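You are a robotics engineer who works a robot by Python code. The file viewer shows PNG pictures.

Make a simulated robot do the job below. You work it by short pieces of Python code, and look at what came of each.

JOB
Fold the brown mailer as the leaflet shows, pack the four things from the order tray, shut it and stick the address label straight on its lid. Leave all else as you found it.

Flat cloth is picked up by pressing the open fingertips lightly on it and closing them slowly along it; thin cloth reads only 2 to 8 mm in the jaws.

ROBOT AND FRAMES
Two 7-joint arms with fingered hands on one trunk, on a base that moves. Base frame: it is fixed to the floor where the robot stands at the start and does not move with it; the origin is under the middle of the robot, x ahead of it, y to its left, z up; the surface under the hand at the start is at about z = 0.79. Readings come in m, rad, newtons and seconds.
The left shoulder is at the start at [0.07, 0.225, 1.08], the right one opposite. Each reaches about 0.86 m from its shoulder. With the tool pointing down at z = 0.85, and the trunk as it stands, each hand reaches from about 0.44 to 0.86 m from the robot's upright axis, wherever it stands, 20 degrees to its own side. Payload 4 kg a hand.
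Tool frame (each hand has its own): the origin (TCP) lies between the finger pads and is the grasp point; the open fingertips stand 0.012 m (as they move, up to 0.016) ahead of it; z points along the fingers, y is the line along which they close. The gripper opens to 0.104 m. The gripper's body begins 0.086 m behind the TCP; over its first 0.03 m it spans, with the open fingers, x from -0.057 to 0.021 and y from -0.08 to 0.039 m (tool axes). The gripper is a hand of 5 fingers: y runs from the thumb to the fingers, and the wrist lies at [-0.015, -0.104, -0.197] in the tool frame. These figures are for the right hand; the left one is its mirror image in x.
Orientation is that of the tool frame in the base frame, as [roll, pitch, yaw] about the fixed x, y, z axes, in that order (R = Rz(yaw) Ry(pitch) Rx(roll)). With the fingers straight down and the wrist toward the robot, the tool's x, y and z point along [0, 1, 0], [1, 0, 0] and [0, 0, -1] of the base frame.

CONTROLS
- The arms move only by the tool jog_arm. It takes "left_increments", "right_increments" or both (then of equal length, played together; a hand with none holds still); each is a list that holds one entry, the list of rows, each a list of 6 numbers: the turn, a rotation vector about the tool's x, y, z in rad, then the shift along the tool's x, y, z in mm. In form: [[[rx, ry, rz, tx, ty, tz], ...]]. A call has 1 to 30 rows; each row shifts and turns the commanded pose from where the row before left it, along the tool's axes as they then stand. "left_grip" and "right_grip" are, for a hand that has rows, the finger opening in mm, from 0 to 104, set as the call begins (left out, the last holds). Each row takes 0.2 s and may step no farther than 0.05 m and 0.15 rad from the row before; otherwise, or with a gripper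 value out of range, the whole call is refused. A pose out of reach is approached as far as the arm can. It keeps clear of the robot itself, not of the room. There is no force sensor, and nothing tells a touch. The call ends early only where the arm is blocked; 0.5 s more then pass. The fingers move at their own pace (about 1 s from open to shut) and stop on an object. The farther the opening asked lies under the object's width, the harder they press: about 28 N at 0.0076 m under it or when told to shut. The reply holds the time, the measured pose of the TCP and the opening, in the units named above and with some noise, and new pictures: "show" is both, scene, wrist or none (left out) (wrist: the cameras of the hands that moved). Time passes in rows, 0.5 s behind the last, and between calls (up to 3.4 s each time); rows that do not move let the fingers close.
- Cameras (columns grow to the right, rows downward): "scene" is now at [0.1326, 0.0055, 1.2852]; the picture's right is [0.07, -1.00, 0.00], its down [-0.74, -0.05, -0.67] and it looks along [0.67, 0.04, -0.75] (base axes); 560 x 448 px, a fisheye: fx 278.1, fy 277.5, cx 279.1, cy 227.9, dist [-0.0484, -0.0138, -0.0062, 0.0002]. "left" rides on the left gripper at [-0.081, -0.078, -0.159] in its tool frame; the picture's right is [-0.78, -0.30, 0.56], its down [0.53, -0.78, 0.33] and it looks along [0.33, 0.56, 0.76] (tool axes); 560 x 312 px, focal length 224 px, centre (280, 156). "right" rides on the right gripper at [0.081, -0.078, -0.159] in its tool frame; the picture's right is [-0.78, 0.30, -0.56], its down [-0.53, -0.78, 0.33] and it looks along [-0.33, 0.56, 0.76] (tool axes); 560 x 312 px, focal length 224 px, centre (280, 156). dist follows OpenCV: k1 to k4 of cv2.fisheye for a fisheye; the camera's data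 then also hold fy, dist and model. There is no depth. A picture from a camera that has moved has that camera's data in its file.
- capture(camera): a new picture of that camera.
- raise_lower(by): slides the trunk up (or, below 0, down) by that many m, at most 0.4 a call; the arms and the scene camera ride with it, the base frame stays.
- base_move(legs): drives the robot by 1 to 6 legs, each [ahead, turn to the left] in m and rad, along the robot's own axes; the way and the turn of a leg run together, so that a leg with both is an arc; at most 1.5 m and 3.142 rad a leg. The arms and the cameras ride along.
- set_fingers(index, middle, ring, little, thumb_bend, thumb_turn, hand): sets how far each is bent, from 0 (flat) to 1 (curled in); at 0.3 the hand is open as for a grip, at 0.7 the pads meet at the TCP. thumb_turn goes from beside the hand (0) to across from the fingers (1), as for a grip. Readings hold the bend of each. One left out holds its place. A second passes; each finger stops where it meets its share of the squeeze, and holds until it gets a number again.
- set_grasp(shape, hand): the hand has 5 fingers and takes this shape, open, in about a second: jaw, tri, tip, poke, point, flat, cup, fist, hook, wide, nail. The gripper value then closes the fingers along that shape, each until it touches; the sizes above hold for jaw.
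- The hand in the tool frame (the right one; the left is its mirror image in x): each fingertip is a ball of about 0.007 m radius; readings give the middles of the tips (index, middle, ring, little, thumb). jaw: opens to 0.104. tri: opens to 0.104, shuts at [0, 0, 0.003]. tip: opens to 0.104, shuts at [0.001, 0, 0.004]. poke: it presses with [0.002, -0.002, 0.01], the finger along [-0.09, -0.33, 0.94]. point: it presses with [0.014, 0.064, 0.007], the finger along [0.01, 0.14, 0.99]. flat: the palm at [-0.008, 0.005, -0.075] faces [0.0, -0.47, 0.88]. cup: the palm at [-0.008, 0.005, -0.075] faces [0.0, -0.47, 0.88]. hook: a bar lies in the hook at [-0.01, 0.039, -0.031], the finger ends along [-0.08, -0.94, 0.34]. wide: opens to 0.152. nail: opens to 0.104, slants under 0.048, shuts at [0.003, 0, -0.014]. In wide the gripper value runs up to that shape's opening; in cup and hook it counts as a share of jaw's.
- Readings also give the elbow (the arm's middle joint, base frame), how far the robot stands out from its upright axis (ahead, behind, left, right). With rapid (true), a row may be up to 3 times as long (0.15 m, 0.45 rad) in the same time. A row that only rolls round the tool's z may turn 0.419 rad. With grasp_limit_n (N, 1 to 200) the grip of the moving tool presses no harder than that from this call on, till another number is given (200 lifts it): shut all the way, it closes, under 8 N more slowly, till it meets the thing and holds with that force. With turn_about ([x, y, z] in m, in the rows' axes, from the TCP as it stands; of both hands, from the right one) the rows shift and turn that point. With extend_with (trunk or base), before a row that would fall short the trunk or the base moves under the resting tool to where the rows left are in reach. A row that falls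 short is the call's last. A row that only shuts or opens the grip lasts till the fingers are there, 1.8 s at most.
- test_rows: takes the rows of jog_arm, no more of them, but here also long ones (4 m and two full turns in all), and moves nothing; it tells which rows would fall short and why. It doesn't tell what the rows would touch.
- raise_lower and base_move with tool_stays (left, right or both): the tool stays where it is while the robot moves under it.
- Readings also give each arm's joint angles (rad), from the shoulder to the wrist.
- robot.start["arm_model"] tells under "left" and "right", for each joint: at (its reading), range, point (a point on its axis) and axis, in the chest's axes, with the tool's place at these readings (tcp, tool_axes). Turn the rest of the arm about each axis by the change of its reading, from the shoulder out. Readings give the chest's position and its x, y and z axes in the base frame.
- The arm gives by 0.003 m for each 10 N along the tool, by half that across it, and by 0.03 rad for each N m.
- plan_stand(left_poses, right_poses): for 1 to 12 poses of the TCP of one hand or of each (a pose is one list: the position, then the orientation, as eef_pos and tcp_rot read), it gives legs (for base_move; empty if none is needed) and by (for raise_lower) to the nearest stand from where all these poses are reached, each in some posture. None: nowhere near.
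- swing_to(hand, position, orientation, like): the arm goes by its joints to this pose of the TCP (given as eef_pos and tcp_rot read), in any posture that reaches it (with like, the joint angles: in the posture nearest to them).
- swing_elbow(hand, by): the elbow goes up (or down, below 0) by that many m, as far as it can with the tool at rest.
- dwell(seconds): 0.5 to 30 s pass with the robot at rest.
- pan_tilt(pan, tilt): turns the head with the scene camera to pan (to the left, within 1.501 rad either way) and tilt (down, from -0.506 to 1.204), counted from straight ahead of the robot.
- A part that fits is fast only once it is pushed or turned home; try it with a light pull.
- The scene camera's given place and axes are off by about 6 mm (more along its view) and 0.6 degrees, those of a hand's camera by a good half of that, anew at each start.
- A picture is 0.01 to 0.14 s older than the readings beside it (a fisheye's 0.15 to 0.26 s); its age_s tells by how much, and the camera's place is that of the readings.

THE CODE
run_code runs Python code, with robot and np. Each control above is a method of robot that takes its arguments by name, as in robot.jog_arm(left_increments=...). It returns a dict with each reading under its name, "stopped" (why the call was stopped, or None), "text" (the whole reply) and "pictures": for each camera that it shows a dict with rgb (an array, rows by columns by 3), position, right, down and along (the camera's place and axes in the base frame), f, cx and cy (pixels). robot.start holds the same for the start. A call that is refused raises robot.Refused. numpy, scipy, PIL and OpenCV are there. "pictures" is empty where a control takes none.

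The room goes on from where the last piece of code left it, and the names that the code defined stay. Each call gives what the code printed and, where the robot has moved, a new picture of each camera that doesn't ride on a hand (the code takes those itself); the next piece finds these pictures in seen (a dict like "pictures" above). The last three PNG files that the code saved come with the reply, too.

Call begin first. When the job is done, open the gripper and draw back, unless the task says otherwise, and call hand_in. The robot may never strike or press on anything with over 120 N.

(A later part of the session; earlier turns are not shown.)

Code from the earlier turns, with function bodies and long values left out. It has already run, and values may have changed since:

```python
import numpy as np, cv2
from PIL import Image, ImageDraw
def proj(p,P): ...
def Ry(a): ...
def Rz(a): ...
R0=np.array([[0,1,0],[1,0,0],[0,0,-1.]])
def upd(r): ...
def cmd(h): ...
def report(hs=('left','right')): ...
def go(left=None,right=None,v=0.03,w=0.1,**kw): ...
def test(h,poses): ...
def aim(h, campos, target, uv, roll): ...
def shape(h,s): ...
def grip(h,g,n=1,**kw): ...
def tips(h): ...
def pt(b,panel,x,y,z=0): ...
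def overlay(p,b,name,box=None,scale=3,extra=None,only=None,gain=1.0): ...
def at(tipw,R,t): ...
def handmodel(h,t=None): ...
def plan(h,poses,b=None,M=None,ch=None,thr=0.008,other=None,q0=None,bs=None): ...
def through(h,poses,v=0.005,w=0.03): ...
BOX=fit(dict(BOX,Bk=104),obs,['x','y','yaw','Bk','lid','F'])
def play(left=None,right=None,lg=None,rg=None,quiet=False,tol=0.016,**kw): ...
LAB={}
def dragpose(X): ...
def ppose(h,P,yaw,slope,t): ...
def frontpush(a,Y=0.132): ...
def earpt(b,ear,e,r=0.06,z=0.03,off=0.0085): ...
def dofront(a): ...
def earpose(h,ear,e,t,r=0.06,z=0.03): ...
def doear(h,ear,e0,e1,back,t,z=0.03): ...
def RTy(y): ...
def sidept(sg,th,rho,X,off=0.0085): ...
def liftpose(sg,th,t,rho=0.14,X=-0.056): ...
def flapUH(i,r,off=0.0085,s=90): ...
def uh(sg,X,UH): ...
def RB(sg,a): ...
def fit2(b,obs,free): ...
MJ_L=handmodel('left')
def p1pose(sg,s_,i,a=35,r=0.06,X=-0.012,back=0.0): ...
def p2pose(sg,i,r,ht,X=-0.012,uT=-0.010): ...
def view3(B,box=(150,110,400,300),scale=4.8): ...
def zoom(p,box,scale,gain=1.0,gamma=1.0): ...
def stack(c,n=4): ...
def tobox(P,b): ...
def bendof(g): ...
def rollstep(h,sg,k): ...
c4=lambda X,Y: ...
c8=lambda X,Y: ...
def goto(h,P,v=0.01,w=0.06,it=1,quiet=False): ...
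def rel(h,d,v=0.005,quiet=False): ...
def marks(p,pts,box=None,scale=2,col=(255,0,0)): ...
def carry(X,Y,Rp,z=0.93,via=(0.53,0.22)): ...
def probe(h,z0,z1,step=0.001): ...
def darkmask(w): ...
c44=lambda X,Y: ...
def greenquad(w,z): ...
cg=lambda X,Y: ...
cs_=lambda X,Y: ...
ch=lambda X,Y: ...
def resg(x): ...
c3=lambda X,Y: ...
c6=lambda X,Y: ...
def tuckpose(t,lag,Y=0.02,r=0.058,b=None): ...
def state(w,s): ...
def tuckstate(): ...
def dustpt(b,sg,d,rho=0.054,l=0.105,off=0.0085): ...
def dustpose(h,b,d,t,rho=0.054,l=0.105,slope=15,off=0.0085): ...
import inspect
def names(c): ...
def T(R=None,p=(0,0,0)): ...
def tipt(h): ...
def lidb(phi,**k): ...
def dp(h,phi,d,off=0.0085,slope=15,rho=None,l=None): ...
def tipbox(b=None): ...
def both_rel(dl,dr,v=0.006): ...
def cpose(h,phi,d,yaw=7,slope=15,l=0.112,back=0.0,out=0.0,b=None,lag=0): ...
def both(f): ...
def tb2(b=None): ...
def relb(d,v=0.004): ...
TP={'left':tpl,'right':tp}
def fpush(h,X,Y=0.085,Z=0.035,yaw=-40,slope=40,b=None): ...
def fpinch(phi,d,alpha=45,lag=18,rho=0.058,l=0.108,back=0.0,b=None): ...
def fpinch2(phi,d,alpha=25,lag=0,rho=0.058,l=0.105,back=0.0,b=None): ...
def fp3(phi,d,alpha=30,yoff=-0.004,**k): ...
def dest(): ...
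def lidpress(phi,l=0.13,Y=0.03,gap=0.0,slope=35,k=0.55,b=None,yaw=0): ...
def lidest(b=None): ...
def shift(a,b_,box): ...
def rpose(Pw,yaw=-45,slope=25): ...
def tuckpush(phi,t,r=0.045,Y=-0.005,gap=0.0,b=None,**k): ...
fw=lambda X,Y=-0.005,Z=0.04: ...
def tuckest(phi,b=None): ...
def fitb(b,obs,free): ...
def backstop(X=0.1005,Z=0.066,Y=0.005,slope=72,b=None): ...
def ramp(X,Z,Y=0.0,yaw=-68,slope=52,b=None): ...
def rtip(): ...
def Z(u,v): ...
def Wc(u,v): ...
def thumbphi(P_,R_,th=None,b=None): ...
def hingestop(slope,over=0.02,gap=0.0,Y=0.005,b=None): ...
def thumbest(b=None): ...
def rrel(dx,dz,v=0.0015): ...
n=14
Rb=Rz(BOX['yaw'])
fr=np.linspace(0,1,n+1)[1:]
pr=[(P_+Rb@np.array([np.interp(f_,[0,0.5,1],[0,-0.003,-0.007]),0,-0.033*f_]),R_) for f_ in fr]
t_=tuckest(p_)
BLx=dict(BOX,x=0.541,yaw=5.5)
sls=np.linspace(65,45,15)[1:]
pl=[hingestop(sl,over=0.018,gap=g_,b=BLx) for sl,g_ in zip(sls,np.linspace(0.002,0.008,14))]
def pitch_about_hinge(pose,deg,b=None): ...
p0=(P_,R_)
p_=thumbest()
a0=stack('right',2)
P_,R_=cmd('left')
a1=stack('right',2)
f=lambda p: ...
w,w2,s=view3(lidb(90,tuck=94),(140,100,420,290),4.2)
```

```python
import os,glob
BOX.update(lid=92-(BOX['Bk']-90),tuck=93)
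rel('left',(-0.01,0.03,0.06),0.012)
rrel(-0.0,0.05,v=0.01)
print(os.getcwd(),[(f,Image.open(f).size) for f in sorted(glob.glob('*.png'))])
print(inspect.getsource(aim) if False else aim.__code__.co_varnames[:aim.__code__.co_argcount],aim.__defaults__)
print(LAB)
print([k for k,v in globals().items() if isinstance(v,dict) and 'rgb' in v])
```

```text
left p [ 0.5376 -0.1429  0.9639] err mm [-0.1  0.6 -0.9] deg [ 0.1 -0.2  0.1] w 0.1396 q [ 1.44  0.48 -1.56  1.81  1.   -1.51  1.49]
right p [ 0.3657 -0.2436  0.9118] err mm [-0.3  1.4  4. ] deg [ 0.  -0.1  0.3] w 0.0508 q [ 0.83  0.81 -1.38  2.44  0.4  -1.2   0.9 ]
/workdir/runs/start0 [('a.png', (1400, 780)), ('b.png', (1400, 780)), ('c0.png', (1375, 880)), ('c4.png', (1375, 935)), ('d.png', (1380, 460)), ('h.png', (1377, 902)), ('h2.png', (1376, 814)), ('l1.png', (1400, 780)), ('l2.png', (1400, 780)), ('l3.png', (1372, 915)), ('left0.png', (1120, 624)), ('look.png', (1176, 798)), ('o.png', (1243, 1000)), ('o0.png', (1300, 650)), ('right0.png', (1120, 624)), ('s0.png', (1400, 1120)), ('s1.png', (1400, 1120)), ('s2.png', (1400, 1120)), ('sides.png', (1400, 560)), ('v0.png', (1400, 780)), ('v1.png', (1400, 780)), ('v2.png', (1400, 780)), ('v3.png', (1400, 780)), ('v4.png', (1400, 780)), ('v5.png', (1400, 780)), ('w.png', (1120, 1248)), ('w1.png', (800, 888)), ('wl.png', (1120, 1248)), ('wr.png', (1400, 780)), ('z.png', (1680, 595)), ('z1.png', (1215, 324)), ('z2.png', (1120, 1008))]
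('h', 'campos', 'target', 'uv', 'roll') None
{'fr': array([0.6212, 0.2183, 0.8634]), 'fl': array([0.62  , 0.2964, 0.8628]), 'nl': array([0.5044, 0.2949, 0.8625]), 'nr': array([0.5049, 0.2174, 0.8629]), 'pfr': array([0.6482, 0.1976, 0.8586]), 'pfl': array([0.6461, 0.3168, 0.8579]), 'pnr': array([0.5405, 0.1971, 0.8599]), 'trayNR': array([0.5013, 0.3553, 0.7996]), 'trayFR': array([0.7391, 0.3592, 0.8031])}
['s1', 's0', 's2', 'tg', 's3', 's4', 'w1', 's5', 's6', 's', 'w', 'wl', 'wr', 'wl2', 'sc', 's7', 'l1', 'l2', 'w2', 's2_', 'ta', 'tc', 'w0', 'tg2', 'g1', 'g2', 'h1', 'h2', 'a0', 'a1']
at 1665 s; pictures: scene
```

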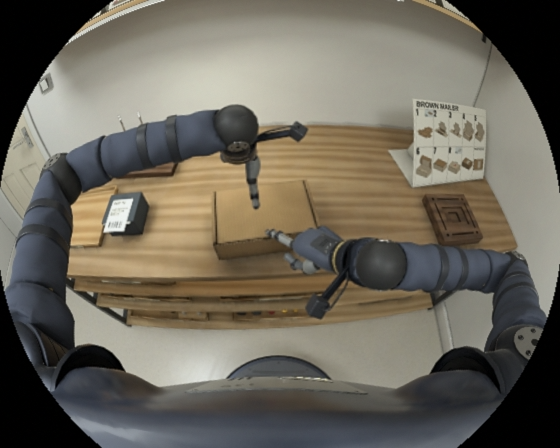

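View /workdir/runs/start0/l3.png

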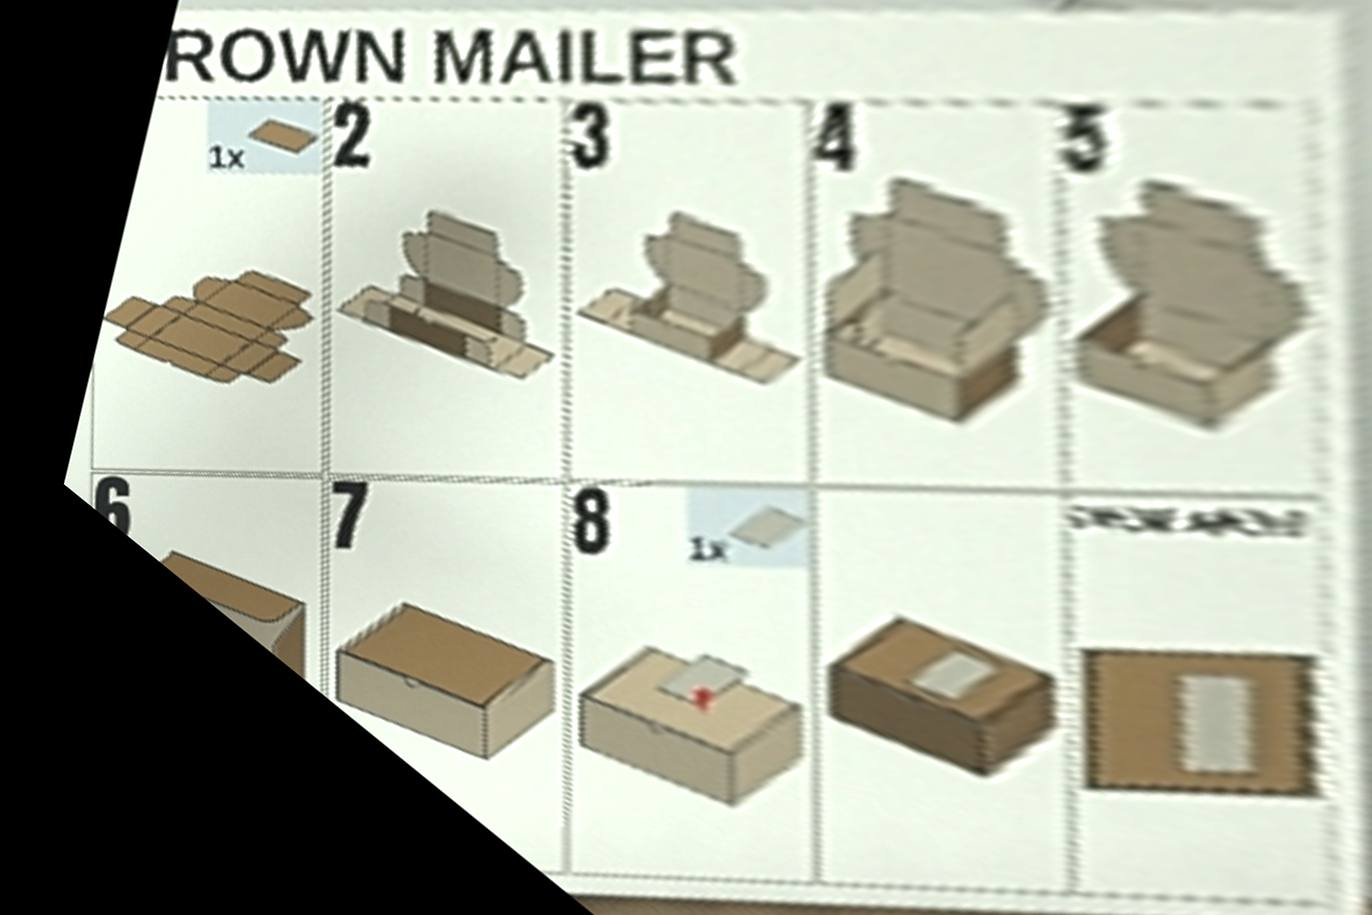

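View /workdir/runs/start0/l2.png

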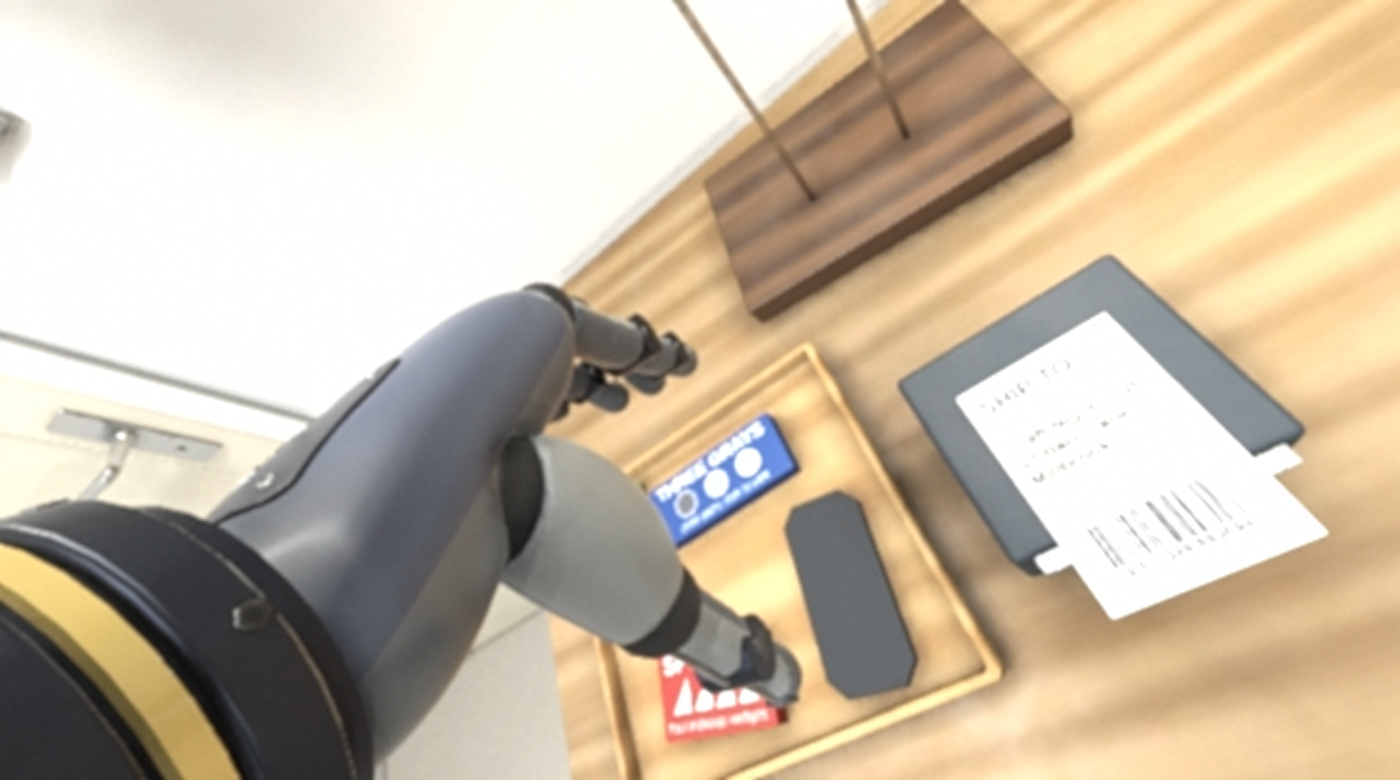

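```python
def RL(theta,yaw=0): return Rz(yaw)@Ry(-theta)@R0
tipp=np.array([0,0,0.003])
near=(LAB['nl']+LAB['nr'])/2; far=(LAB['fl']+LAB['fr'])/2; lyaw=np.degrees(np.arctan2(*(far-near)[[1,0]])); print(near,far,lyaw)
G=near+Rz(lyaw)@np.array([0.014,0,0])
pick=at(G,RL(70,lyaw),tipp); prepick=at(G+np.array([-0.05,0,0.012]),RL(70,lyaw),tipp)
plc=at(pt(BOX,'base',-0.044,-0.019,0.108),RL(56,BOX['yaw']),tipp)
a=cmd('left')
way=[(np.array([0.50,0.05,1.0]),RL(20,0)),(np.array([0.46,0.22,0.96]),RL(50,0)),prepick,pick,(pick[0]+np.array([-0.06,0,0.05]),pick[1]),(np.array([0.48,0.05,0.95]),RL(62,3)),(plc[0]+np.array([0,0,0.04]),plc[1]),plc]
print(test('left',way)[:400]); plan('left',way,b=BOX,M=MJ_L,thr=0.01)
rs=[ppose('right',pt(BOX,'base',-0.08,-0.13,0.17),-25,30,TP['right']),ppose('right',pt(BOX,'base',0.0,-0.17,0.17),0,35,TP['right'])]
print(test('right',rs)[:100])
```

```text
[0.5047 0.2561 0.8627] [0.6206 0.2574 0.8631] 0.6143764120433994
every row is in reach
left fingertips at the last pose, as now bent (base frame): [[0.534, -0.2, 0.993], [0.541, -0.177, 0.999], [0.53, -0.156, 0.995], [0.505, -0.136, 0.984], [0.472, -0.201, 0.852]]
0 [0.5  0.05 1.  ] ik 0.0 [ 1.4   1.27 -1.71  2.43  0.29 -1.21  1.52] []
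1 [0.46 0.22 0.96] ik 0.0 [ 1.14  1.71 -2.07  2.19 -1.19 -0.98  2.49] []
2 [0.466 0.256 0.876] ik 0.0 [ 0.92  1.24 -2.27  1.62 -1.33 -1.7   2.82] []
3 [0.516 0.256 0.864] ik 0.0 [ 0.94  1.14 -2.24  1.49 -1.26 -1.63  2.87] [(-4.1, 'thumbtip', 'printer'), (4.2, 'thumb', 'printer'), (9.0, 'thumbtip', 'table')]
4 [0.456 0.256 0.914] ik 0.0 [ 1.01  1.37 -2.29  1.77 -1.39 -1.64  2.77] []
5 [0.48 0.05 0.95] ik 0.0 [ 1.05  1.03 -2.15  2.21 -1.05 -1.73  2.1 ] []
6 [ 0.5   -0.192  0.941] ik 0.0 [ 0.94  0.25 -1.86  1.9  -0.72 -1.96  1.73] [(8.8, 'thumbtip', 'F')]
7 [ 0.5   -0.192  0.901] ik 0.0 [ 0.89  0.24 -1.89  1.79 -0.75 -1.92  1.82] [(-7.4, 'thumb', 'F'), (-3.6, 'thumbtip', 'F'), (-2.4, 'thumbtip', 'tuck'), (4.4, 'thumb', 'tuck'), (9.2, 'thumb', 'lid')]
every row is in reach
right fingertips at the last pose, as now bent (base frame): [[0.563, -0.339,
at 1665 s; pictures: scene
```

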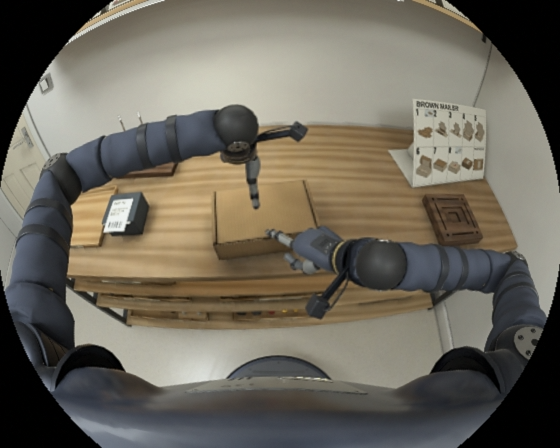

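```python
play(right=through('right',rs,0.012,0.06),quiet=True)
rel('left',(-0.01,0.06,0.03),0.012)
shape('left','jaw'); shape('left','tri'); grip('left',32,n=5,grasp_limit_n=200)
MTL=handmodel('left'); print(np.round(tipt('left'),4))
t1=test('left',way[:2]); print(t1[:100])
if t1.startswith('every'): play(left=through('left',way[:2],0.015,0.07),quiet=True)
report()
L1=stack('left',3); S1=stack('scene',3); R1=stack('right',3)
cs=[LAB[k] for k in ('fr','fl','nl','nr')]
def drawpts(p,pts,scale=2.5,box=None,gamma=1.0,close=True):
    from PIL import ImageDraw
    box=box or (0,0,p['rgb'].shape[1],p['rgb'].shape[0])
    im=Image.fromarray(np.clip(255*(p['rgb']/255.)**gamma,0,255).astype(np.uint8)).crop(box); im=im.resize((int(im.width*scale),int(im.height*scale)),Image.BICUBIC); d=ImageDraw.Draw(im)
    for P_ in pts:
        u,v=np.ravel(proj(p,np.array(P_)))[:2]; u=(u+0.5-box[0])*scale; v=(v+0.5-box[1])*scale
        d.line([u-5,v,u+5,v],fill=(255,0,0)); d.line([u,v-5,u,v+5],fill=(255,0,0))
    return im
drawpts(L1,cs).save('z.png'); overlay(R1,BOX,'wr.png',None,2.5)
overlay(S1,BOX,'look.png',(80,100,360,290),4.2)
```

```text
left p [ 0.526  -0.0842  0.9956] err mm [-1.7 -0.7  0.8] deg [-0.  -0.2  0.1] w 0.1396 q [ 1.48  0.67 -1.51  1.95  1.07 -1.54  1.42]
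[[-0.0088  0.0225  0.0034]
 [ 0.0088  0.0237  0.003 ]
 [ 0.0255 -0.0081 -0.0559]
 [ 0.0358 -0.0089 -0.0624]
 [-0.0001 -0.024   0.0033]]
every row is in reach
left fingertips at the last pose, as now bent (base frame): [[0.477, 0.211, 0.
left p [0.4577 0.2196 0.9602] err mm [-2.3 -0.4  0.2] deg [-0.3  0.  -0.4] w 0.0306 q [ 0.97  1.7  -1.92  2.19 -1.2  -1.    2.51]
right p [ 0.586  -0.4355  0.9496] err mm [1.8 0.4 3. ] deg [-0.2 -0.3  0.1] w 0.0508 q [ 1.35  0.69 -1.38  1.15  1.9  -1.41 -1.33]
at 1682 s; pictures: scene, z.png, wr.png, look.png
```

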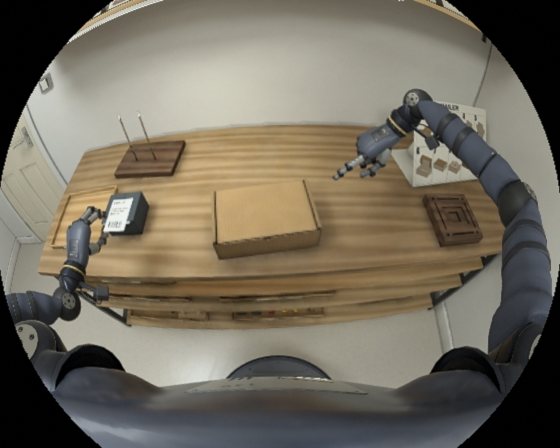

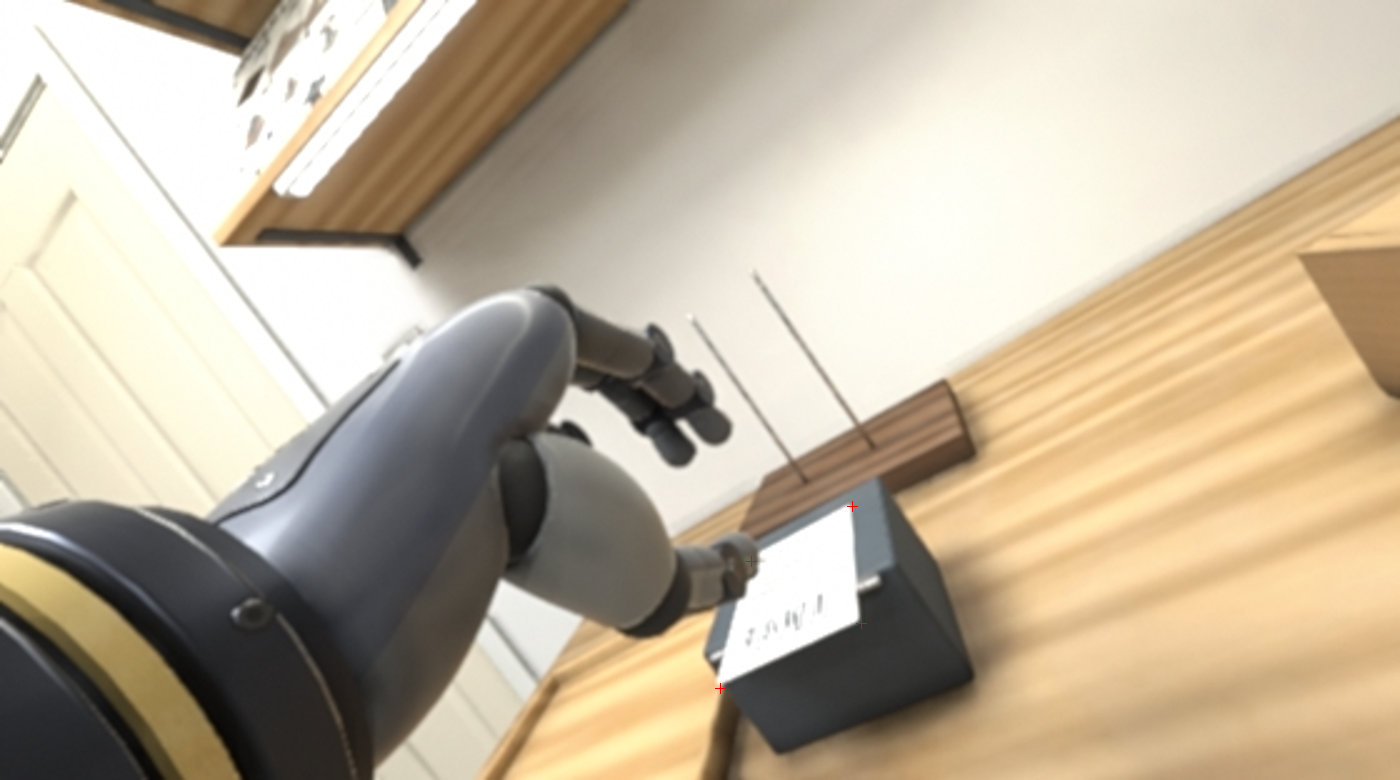

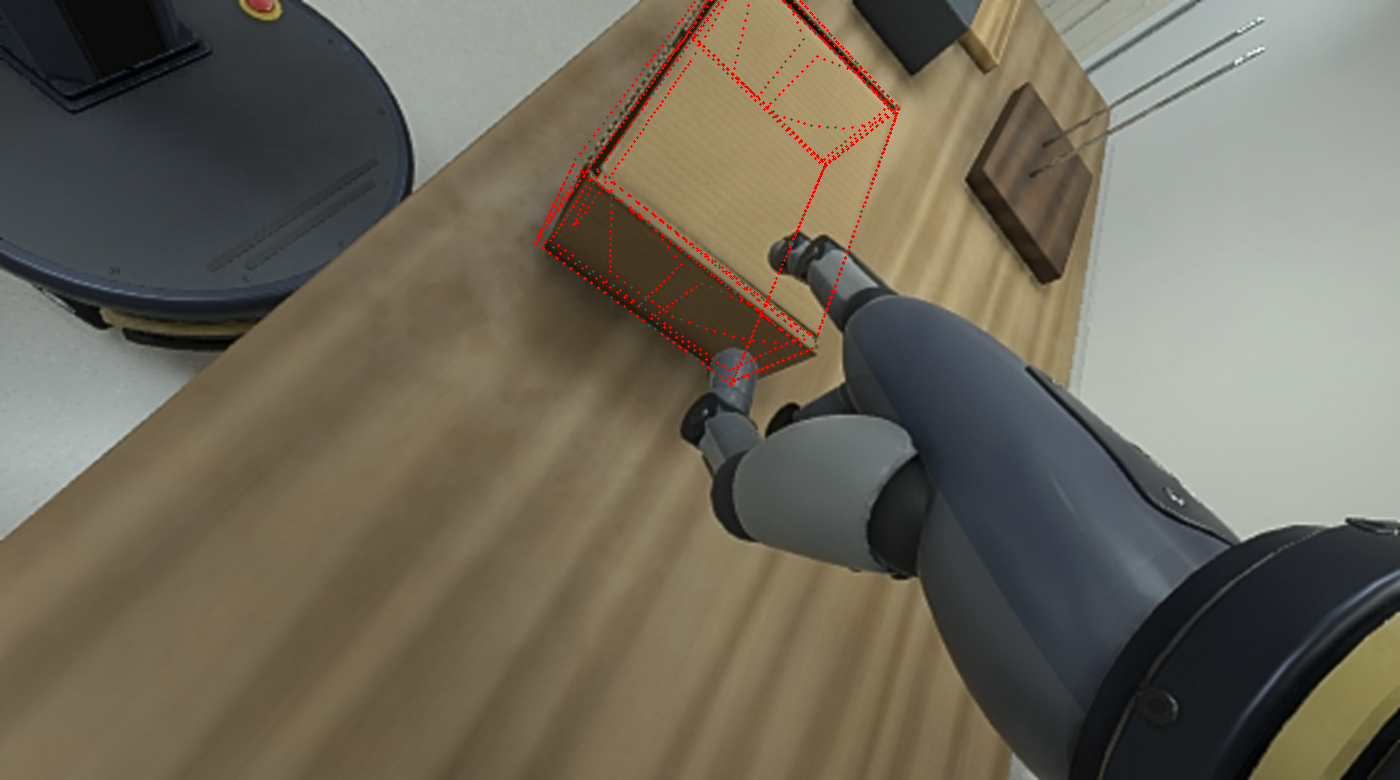

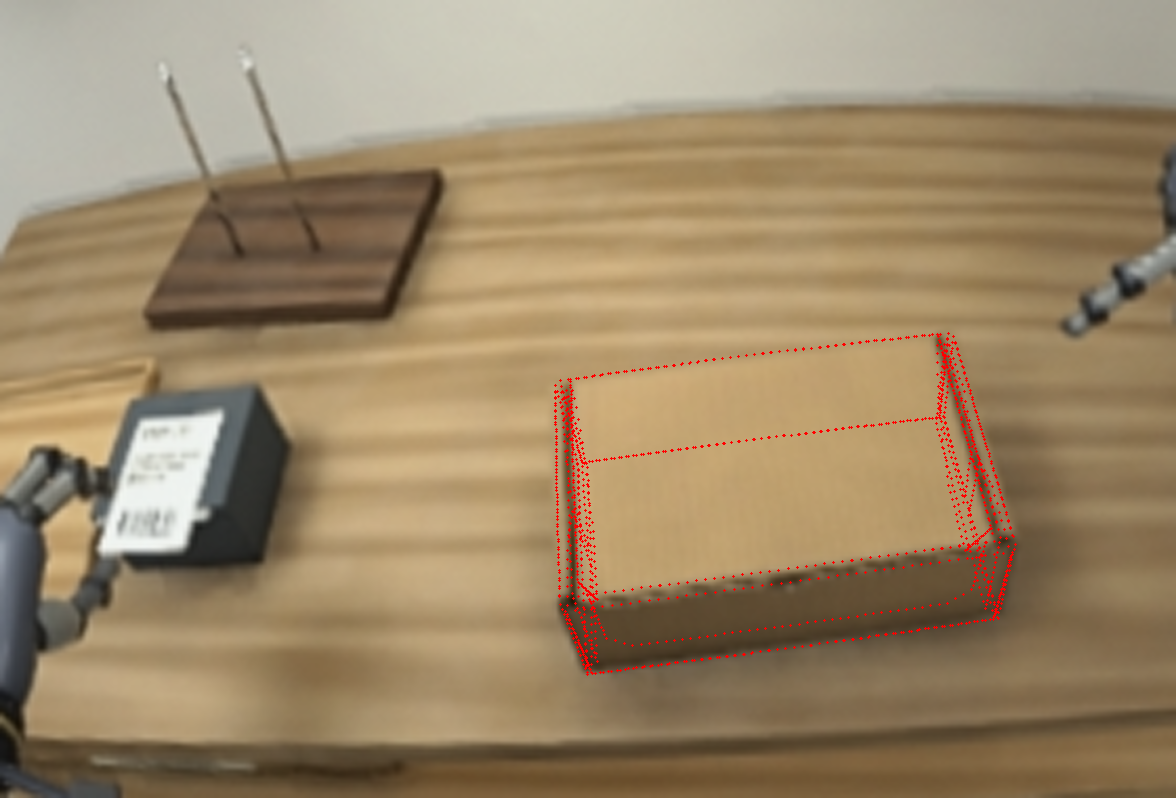

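```python
ps=[(np.array([0.455,0.25,0.90]),RL(64,lyaw)),at(G+np.array([-0.04,0,0.0]),RL(70,lyaw),tipp)]
t1=test('left',ps+[pick]); print(t1[:100]); plan('left',ps+[pick],b=BOX,M=MTL,thr=0.02)
if t1.startswith('every'): play(left=through('left',ps,0.008,0.06),quiet=True)
report()
L2=stack('left',3); drawpts(L2,cs+[G],scale=5,box=(200,100,480,300)).save('z.png')
```

```text
every row is in reach
left fingertips at the last pose, as now bent (base frame): [[0.527, 0.247, 0.
0 [0.455 0.25  0.9  ] ik 0.0 [ 0.85  1.42 -2.09  1.83 -1.39 -1.49  2.73] []
1 [0.476 0.256 0.864] ik 0.0 [ 0.79  1.22 -2.1   1.57 -1.35 -1.65  2.83] [(5.7, 'indextip', 'printer'), (5.8, 'middletip', 'printer'), (10.1, 'middle', 'printer'), (10.9, 'index', 'printer')]
2 [0.516 0.256 0.864] ik 0.0 [ 0.83  1.17 -2.07  1.49 -1.31 -1.57  2.85] [(-9.0, 'thumb', 'printer'), (-8.0, 'thumbtip', 'printer'), (-7.5, 'indextip', 'printer'), (-7.5, 'middletip', 'printer'), (-1.5, 'index', 'printer'), (1.8, 'middle', 'printer'), (3.0, 'ring', 'printer')]
left p [0.4749 0.2565 0.8641] err mm [-1.   0.3  0.4] deg [-0.2 -0.1 -0.1] w 0.0306 q [ 0.75  1.23 -2.05  1.57 -1.37 -1.64  2.83]
right p [ 0.5863 -0.4354  0.9496] err mm [2.1 0.5 3. ] deg [-0.2 -0.3  0.1] w 0.0508 q [ 1.35  0.69 -1.38  1.15  1.9  -1.41 -1.33]
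at 1686 s; pictures: scene, z.png
```

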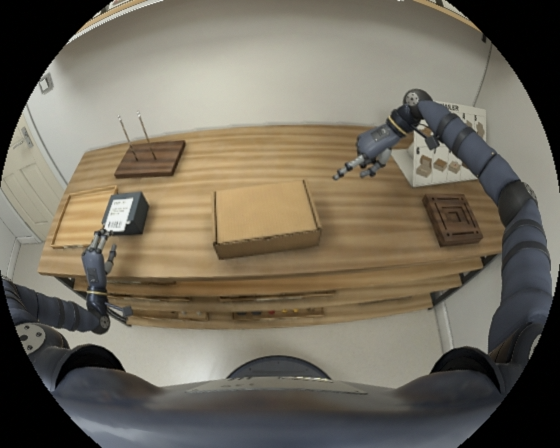

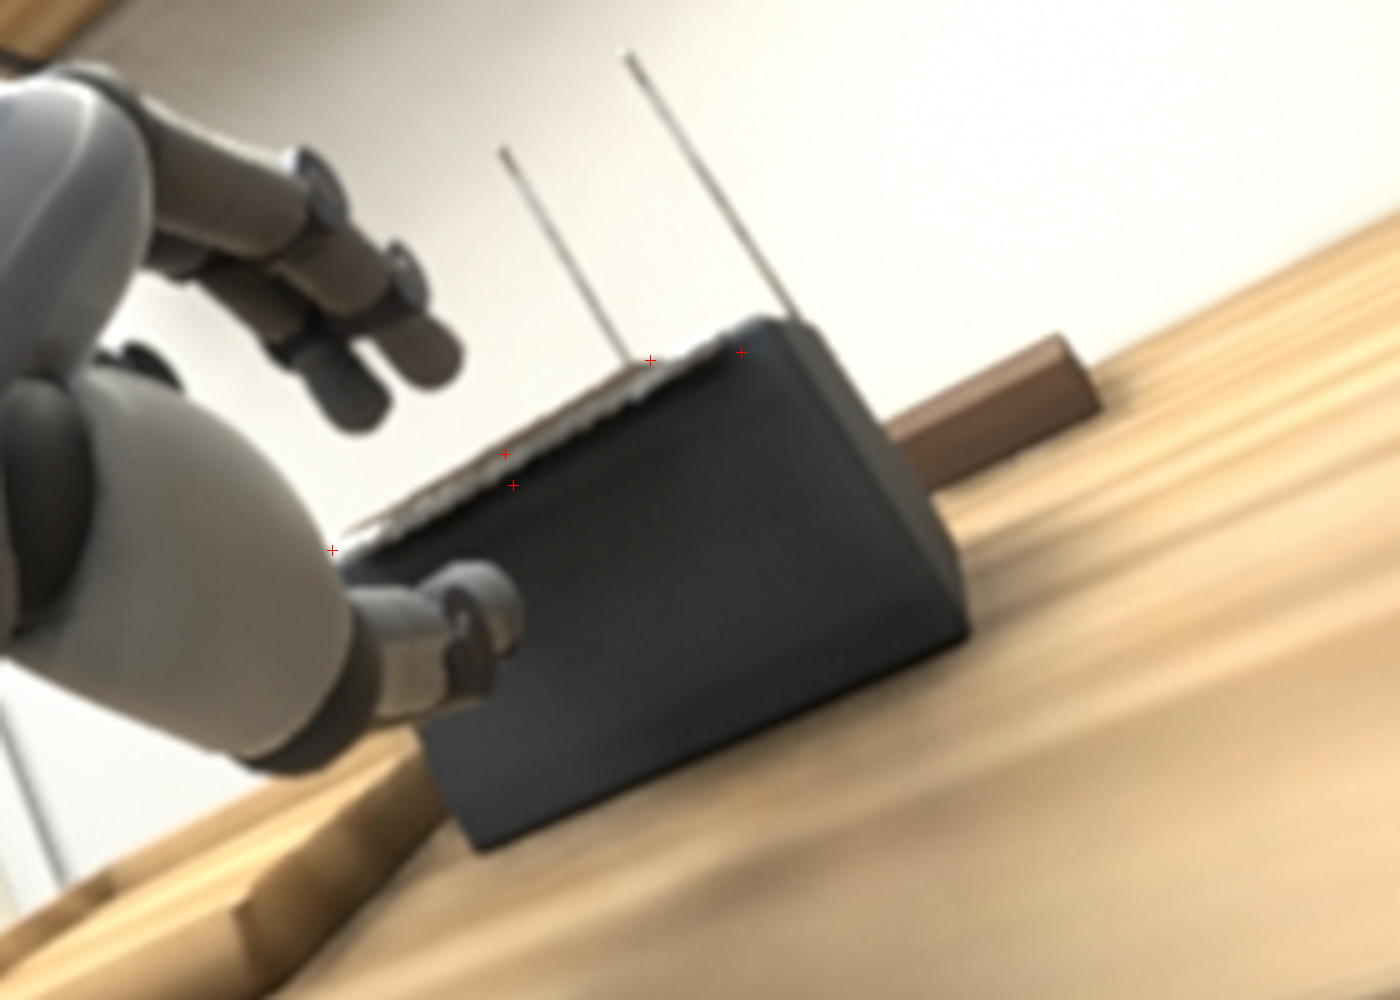

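```python
G2=G+np.array([0,0,0.002])
go(left=at(G2,RL(70,lyaw),tipp),v=0.004)
grip('left',14,n=3,grasp_limit_n=12)
print(np.round(tips('left')[[0,1,4]],4))
grip('left',0,n=6)
report(); print(np.round(tipt('left')[[0,1,4]],4)); print(np.round(tips('left')[[0,1,4]],4))
L3=stack('left',2); drawpts(L3,cs+[G],scale=5,box=(200,100,480,300)).save('z.png')
S2=stack('scene',2); drawpts(S2,cs,scale=8,box=(70,170,190,270)).save('look.png')
```

```text
left p [0.5153 0.2562 0.8653] err mm [-0.6 -0.  -0.4] deg [-0.2 -0.1 -0.2] w 0.0306 q [ 0.79  1.19 -2.01  1.5  -1.34 -1.55  2.85]
[[0.5237 0.2471 0.8766]
 [0.5228 0.265  0.877 ]
 [0.5131 0.2562 0.85  ]]
left p [0.5176 0.2563 0.8651] err mm [ 1.7  0.1 -0.6] deg [-0.2 -0.2 -0. ] w 0.0011 q [ 0.79  1.19 -2.01  1.49 -1.34 -1.55  2.86]
right p [ 0.5861 -0.4358  0.9494] err mm [1.9 0.1 2.8] deg [-0.2 -0.3  0.1] w 0.0508 q [ 1.35  0.69 -1.38  1.15  1.9  -1.41 -1.33]
[[-0.0094  0.0074  0.0035]
 [ 0.0091  0.0075  0.0043]
 [-0.0003 -0.0046  0.0018]]
[[0.5235 0.247  0.8709]
 [0.5241 0.2655 0.8707]
 [0.5177 0.256  0.8602]]
at 1692 s; pictures: scene, z.png, look.png
```

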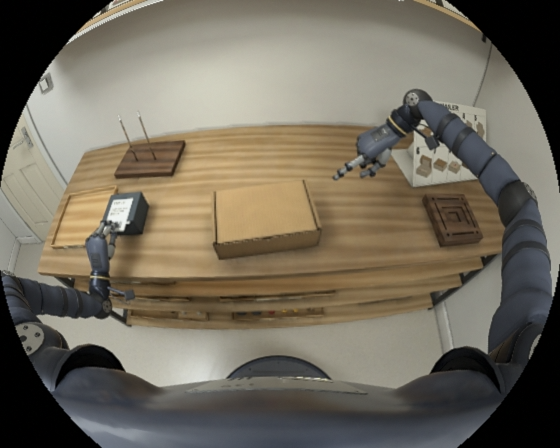

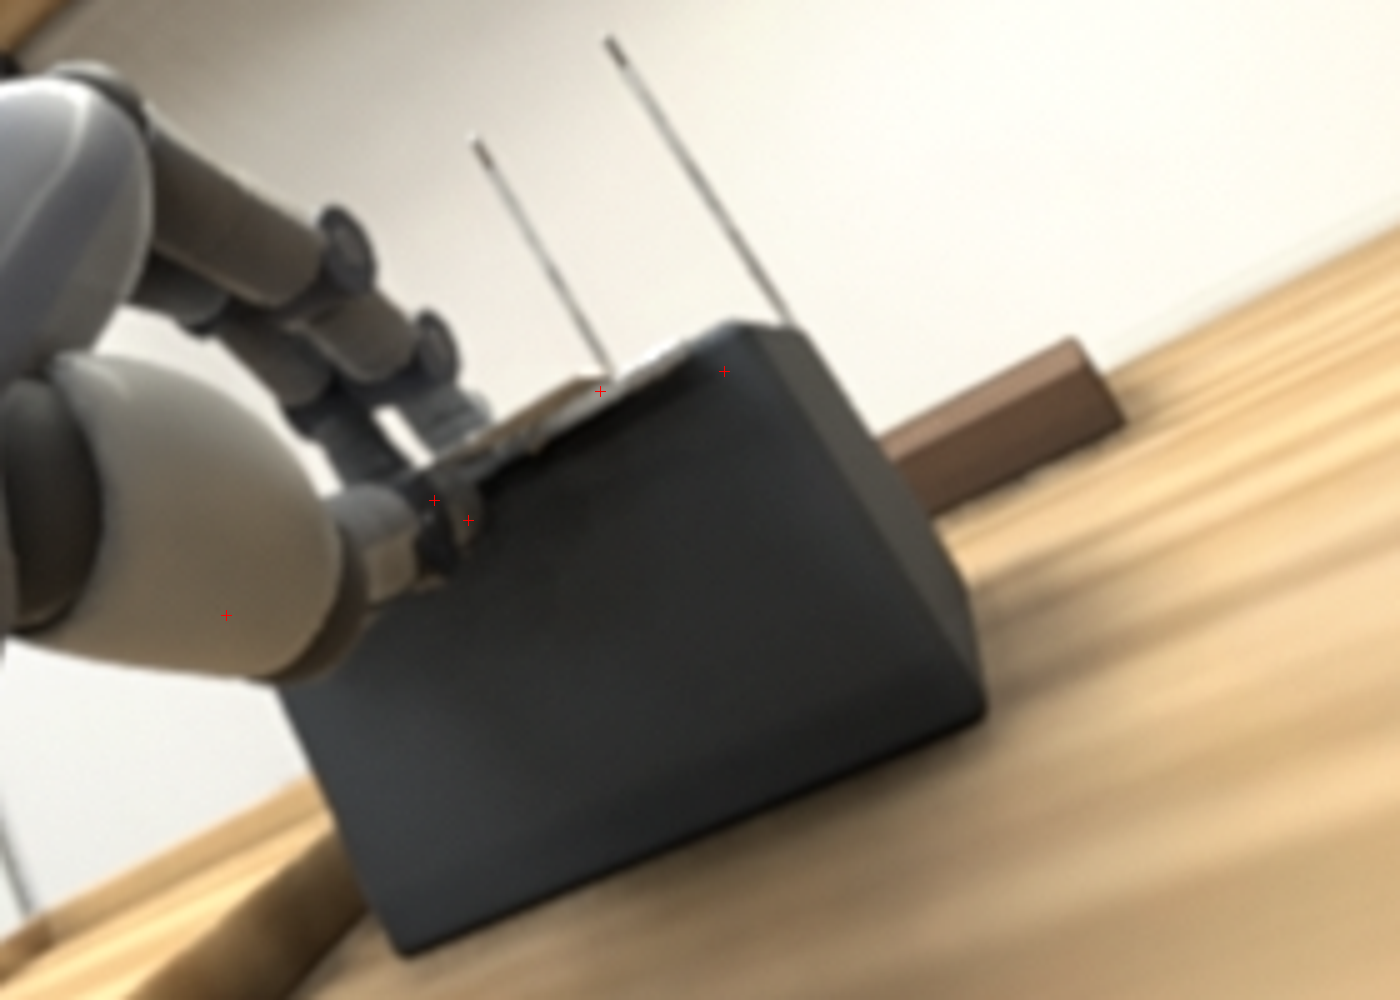

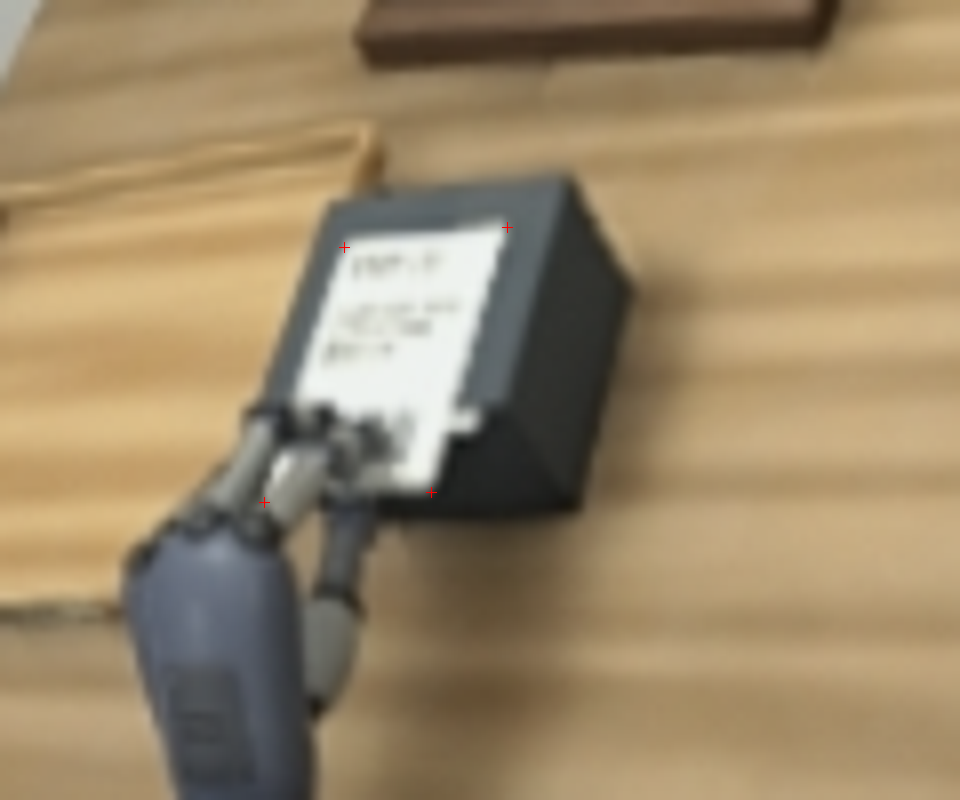

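```python
rel('left',(-0.025,0,0.008),0.002)
L4=stack('left',2); drawpts(L4,[LAB[k] for k in ('pfr','pfl','pnr')],scale=5,box=(200,100,480,300)).save('z.png')
S3=stack('scene',2); drawpts(S3,cs+[LAB[k] for k in ('pfr','pfl','pnr')],scale=8,box=(70,170,190,270)).save('look.png')
print(np.round(tipt('left')[[0,1,4]],4))
```

```text
left p [0.4905 0.2569 0.8728] err mm [-0.4  0.7 -0.9] deg [-0.2 -0.2 -0. ] w 0.0004 q [ 0.76  1.24 -2.01  1.58 -1.37 -1.59  2.83]
[[-0.0089  0.0059  0.0024]
 [ 0.009   0.0052  0.003 ]
 [ 0.0002 -0.0058  0.0014]]
at 1695 s; pictures: scene, z.png, look.png
```

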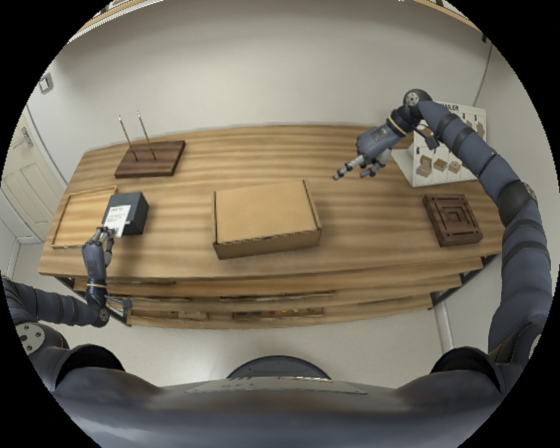

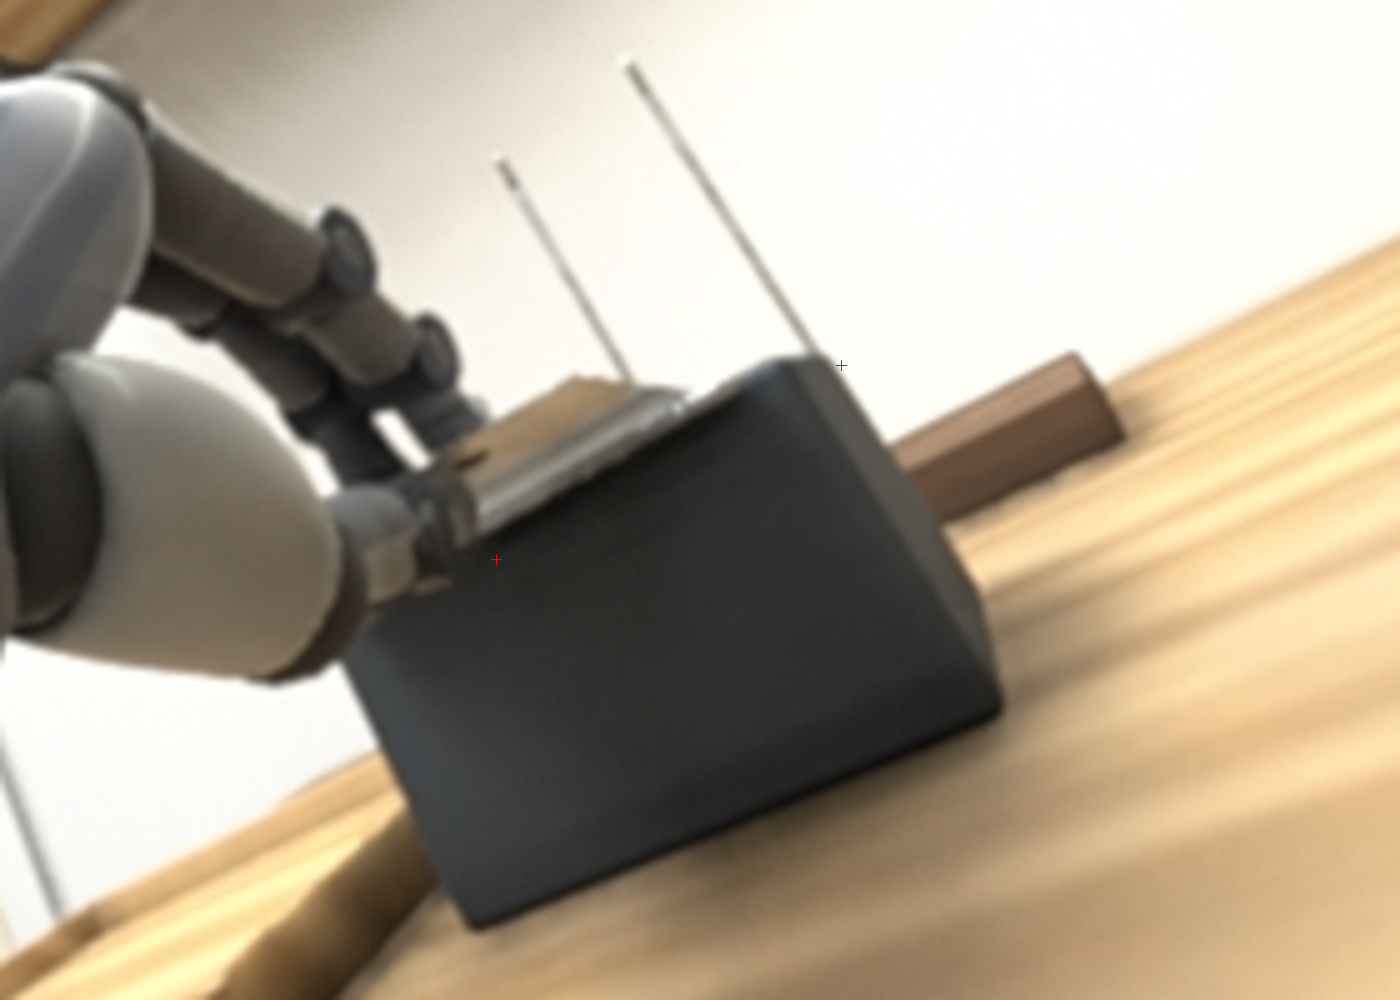

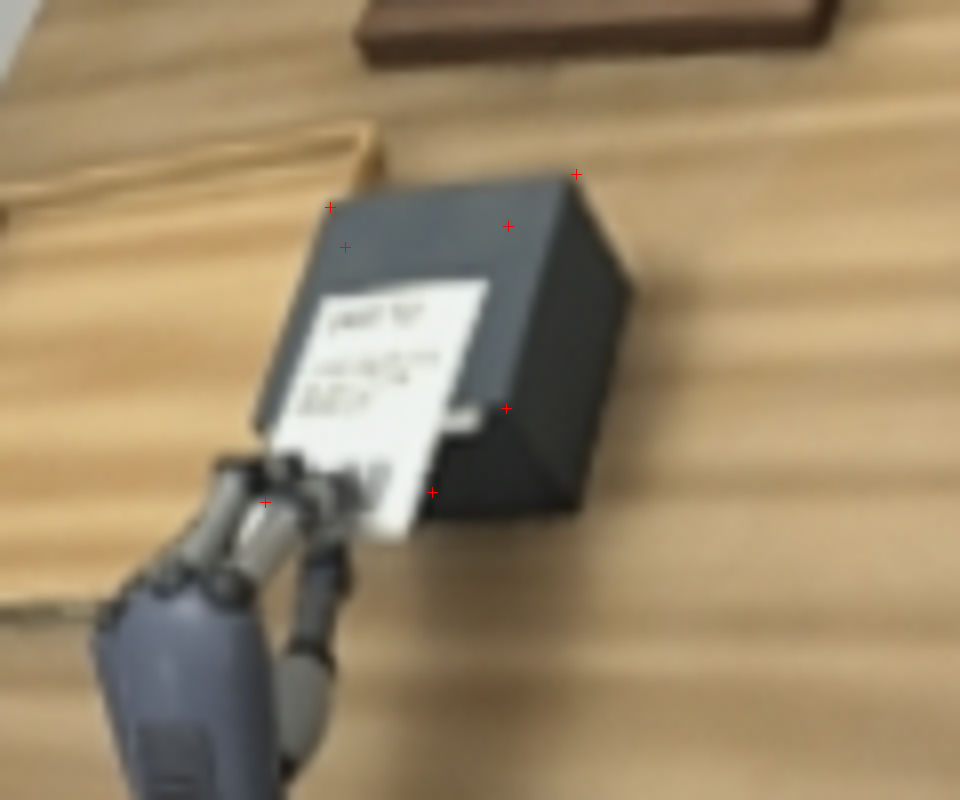

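```python
rel('left',(-0.02,0,0.03),0.004)
rel('left',(0.0,0,0.045),0.006)
L4=stack('left',2); drawpts(L4,[],scale=5,box=(200,100,480,300)).save('z.png')
S3=stack('scene',2); drawpts(S3,[LAB[k] for k in ('pfr','pfl','pnr')],scale=8,box=(60,160,190,270)).save('look.png')
print(np.round(tipt('left')[[0,1,4]],4))
```

```text
left p [0.4708 0.2557 0.9021] err mm [-0.1 -0.5 -1.6] deg [-0.2 -0.1 -0. ] w 0.0007 q [ 0.78  1.35 -2.01  1.72 -1.41 -1.57  2.78]
left p [0.471  0.2572 0.9485] err mm [ 0.1  1.  -0.2] deg [-0.2 -0.1 -0. ] w 0.0007 q [ 0.82  1.48 -1.96  1.86 -1.44 -1.48  2.74]
[[-0.0089  0.0059  0.0024]
 [ 0.0084  0.0059  0.0022]
 [ 0.0003 -0.0054  0.0018]]
at 1699 s; pictures: scene, z.png, look.png
```

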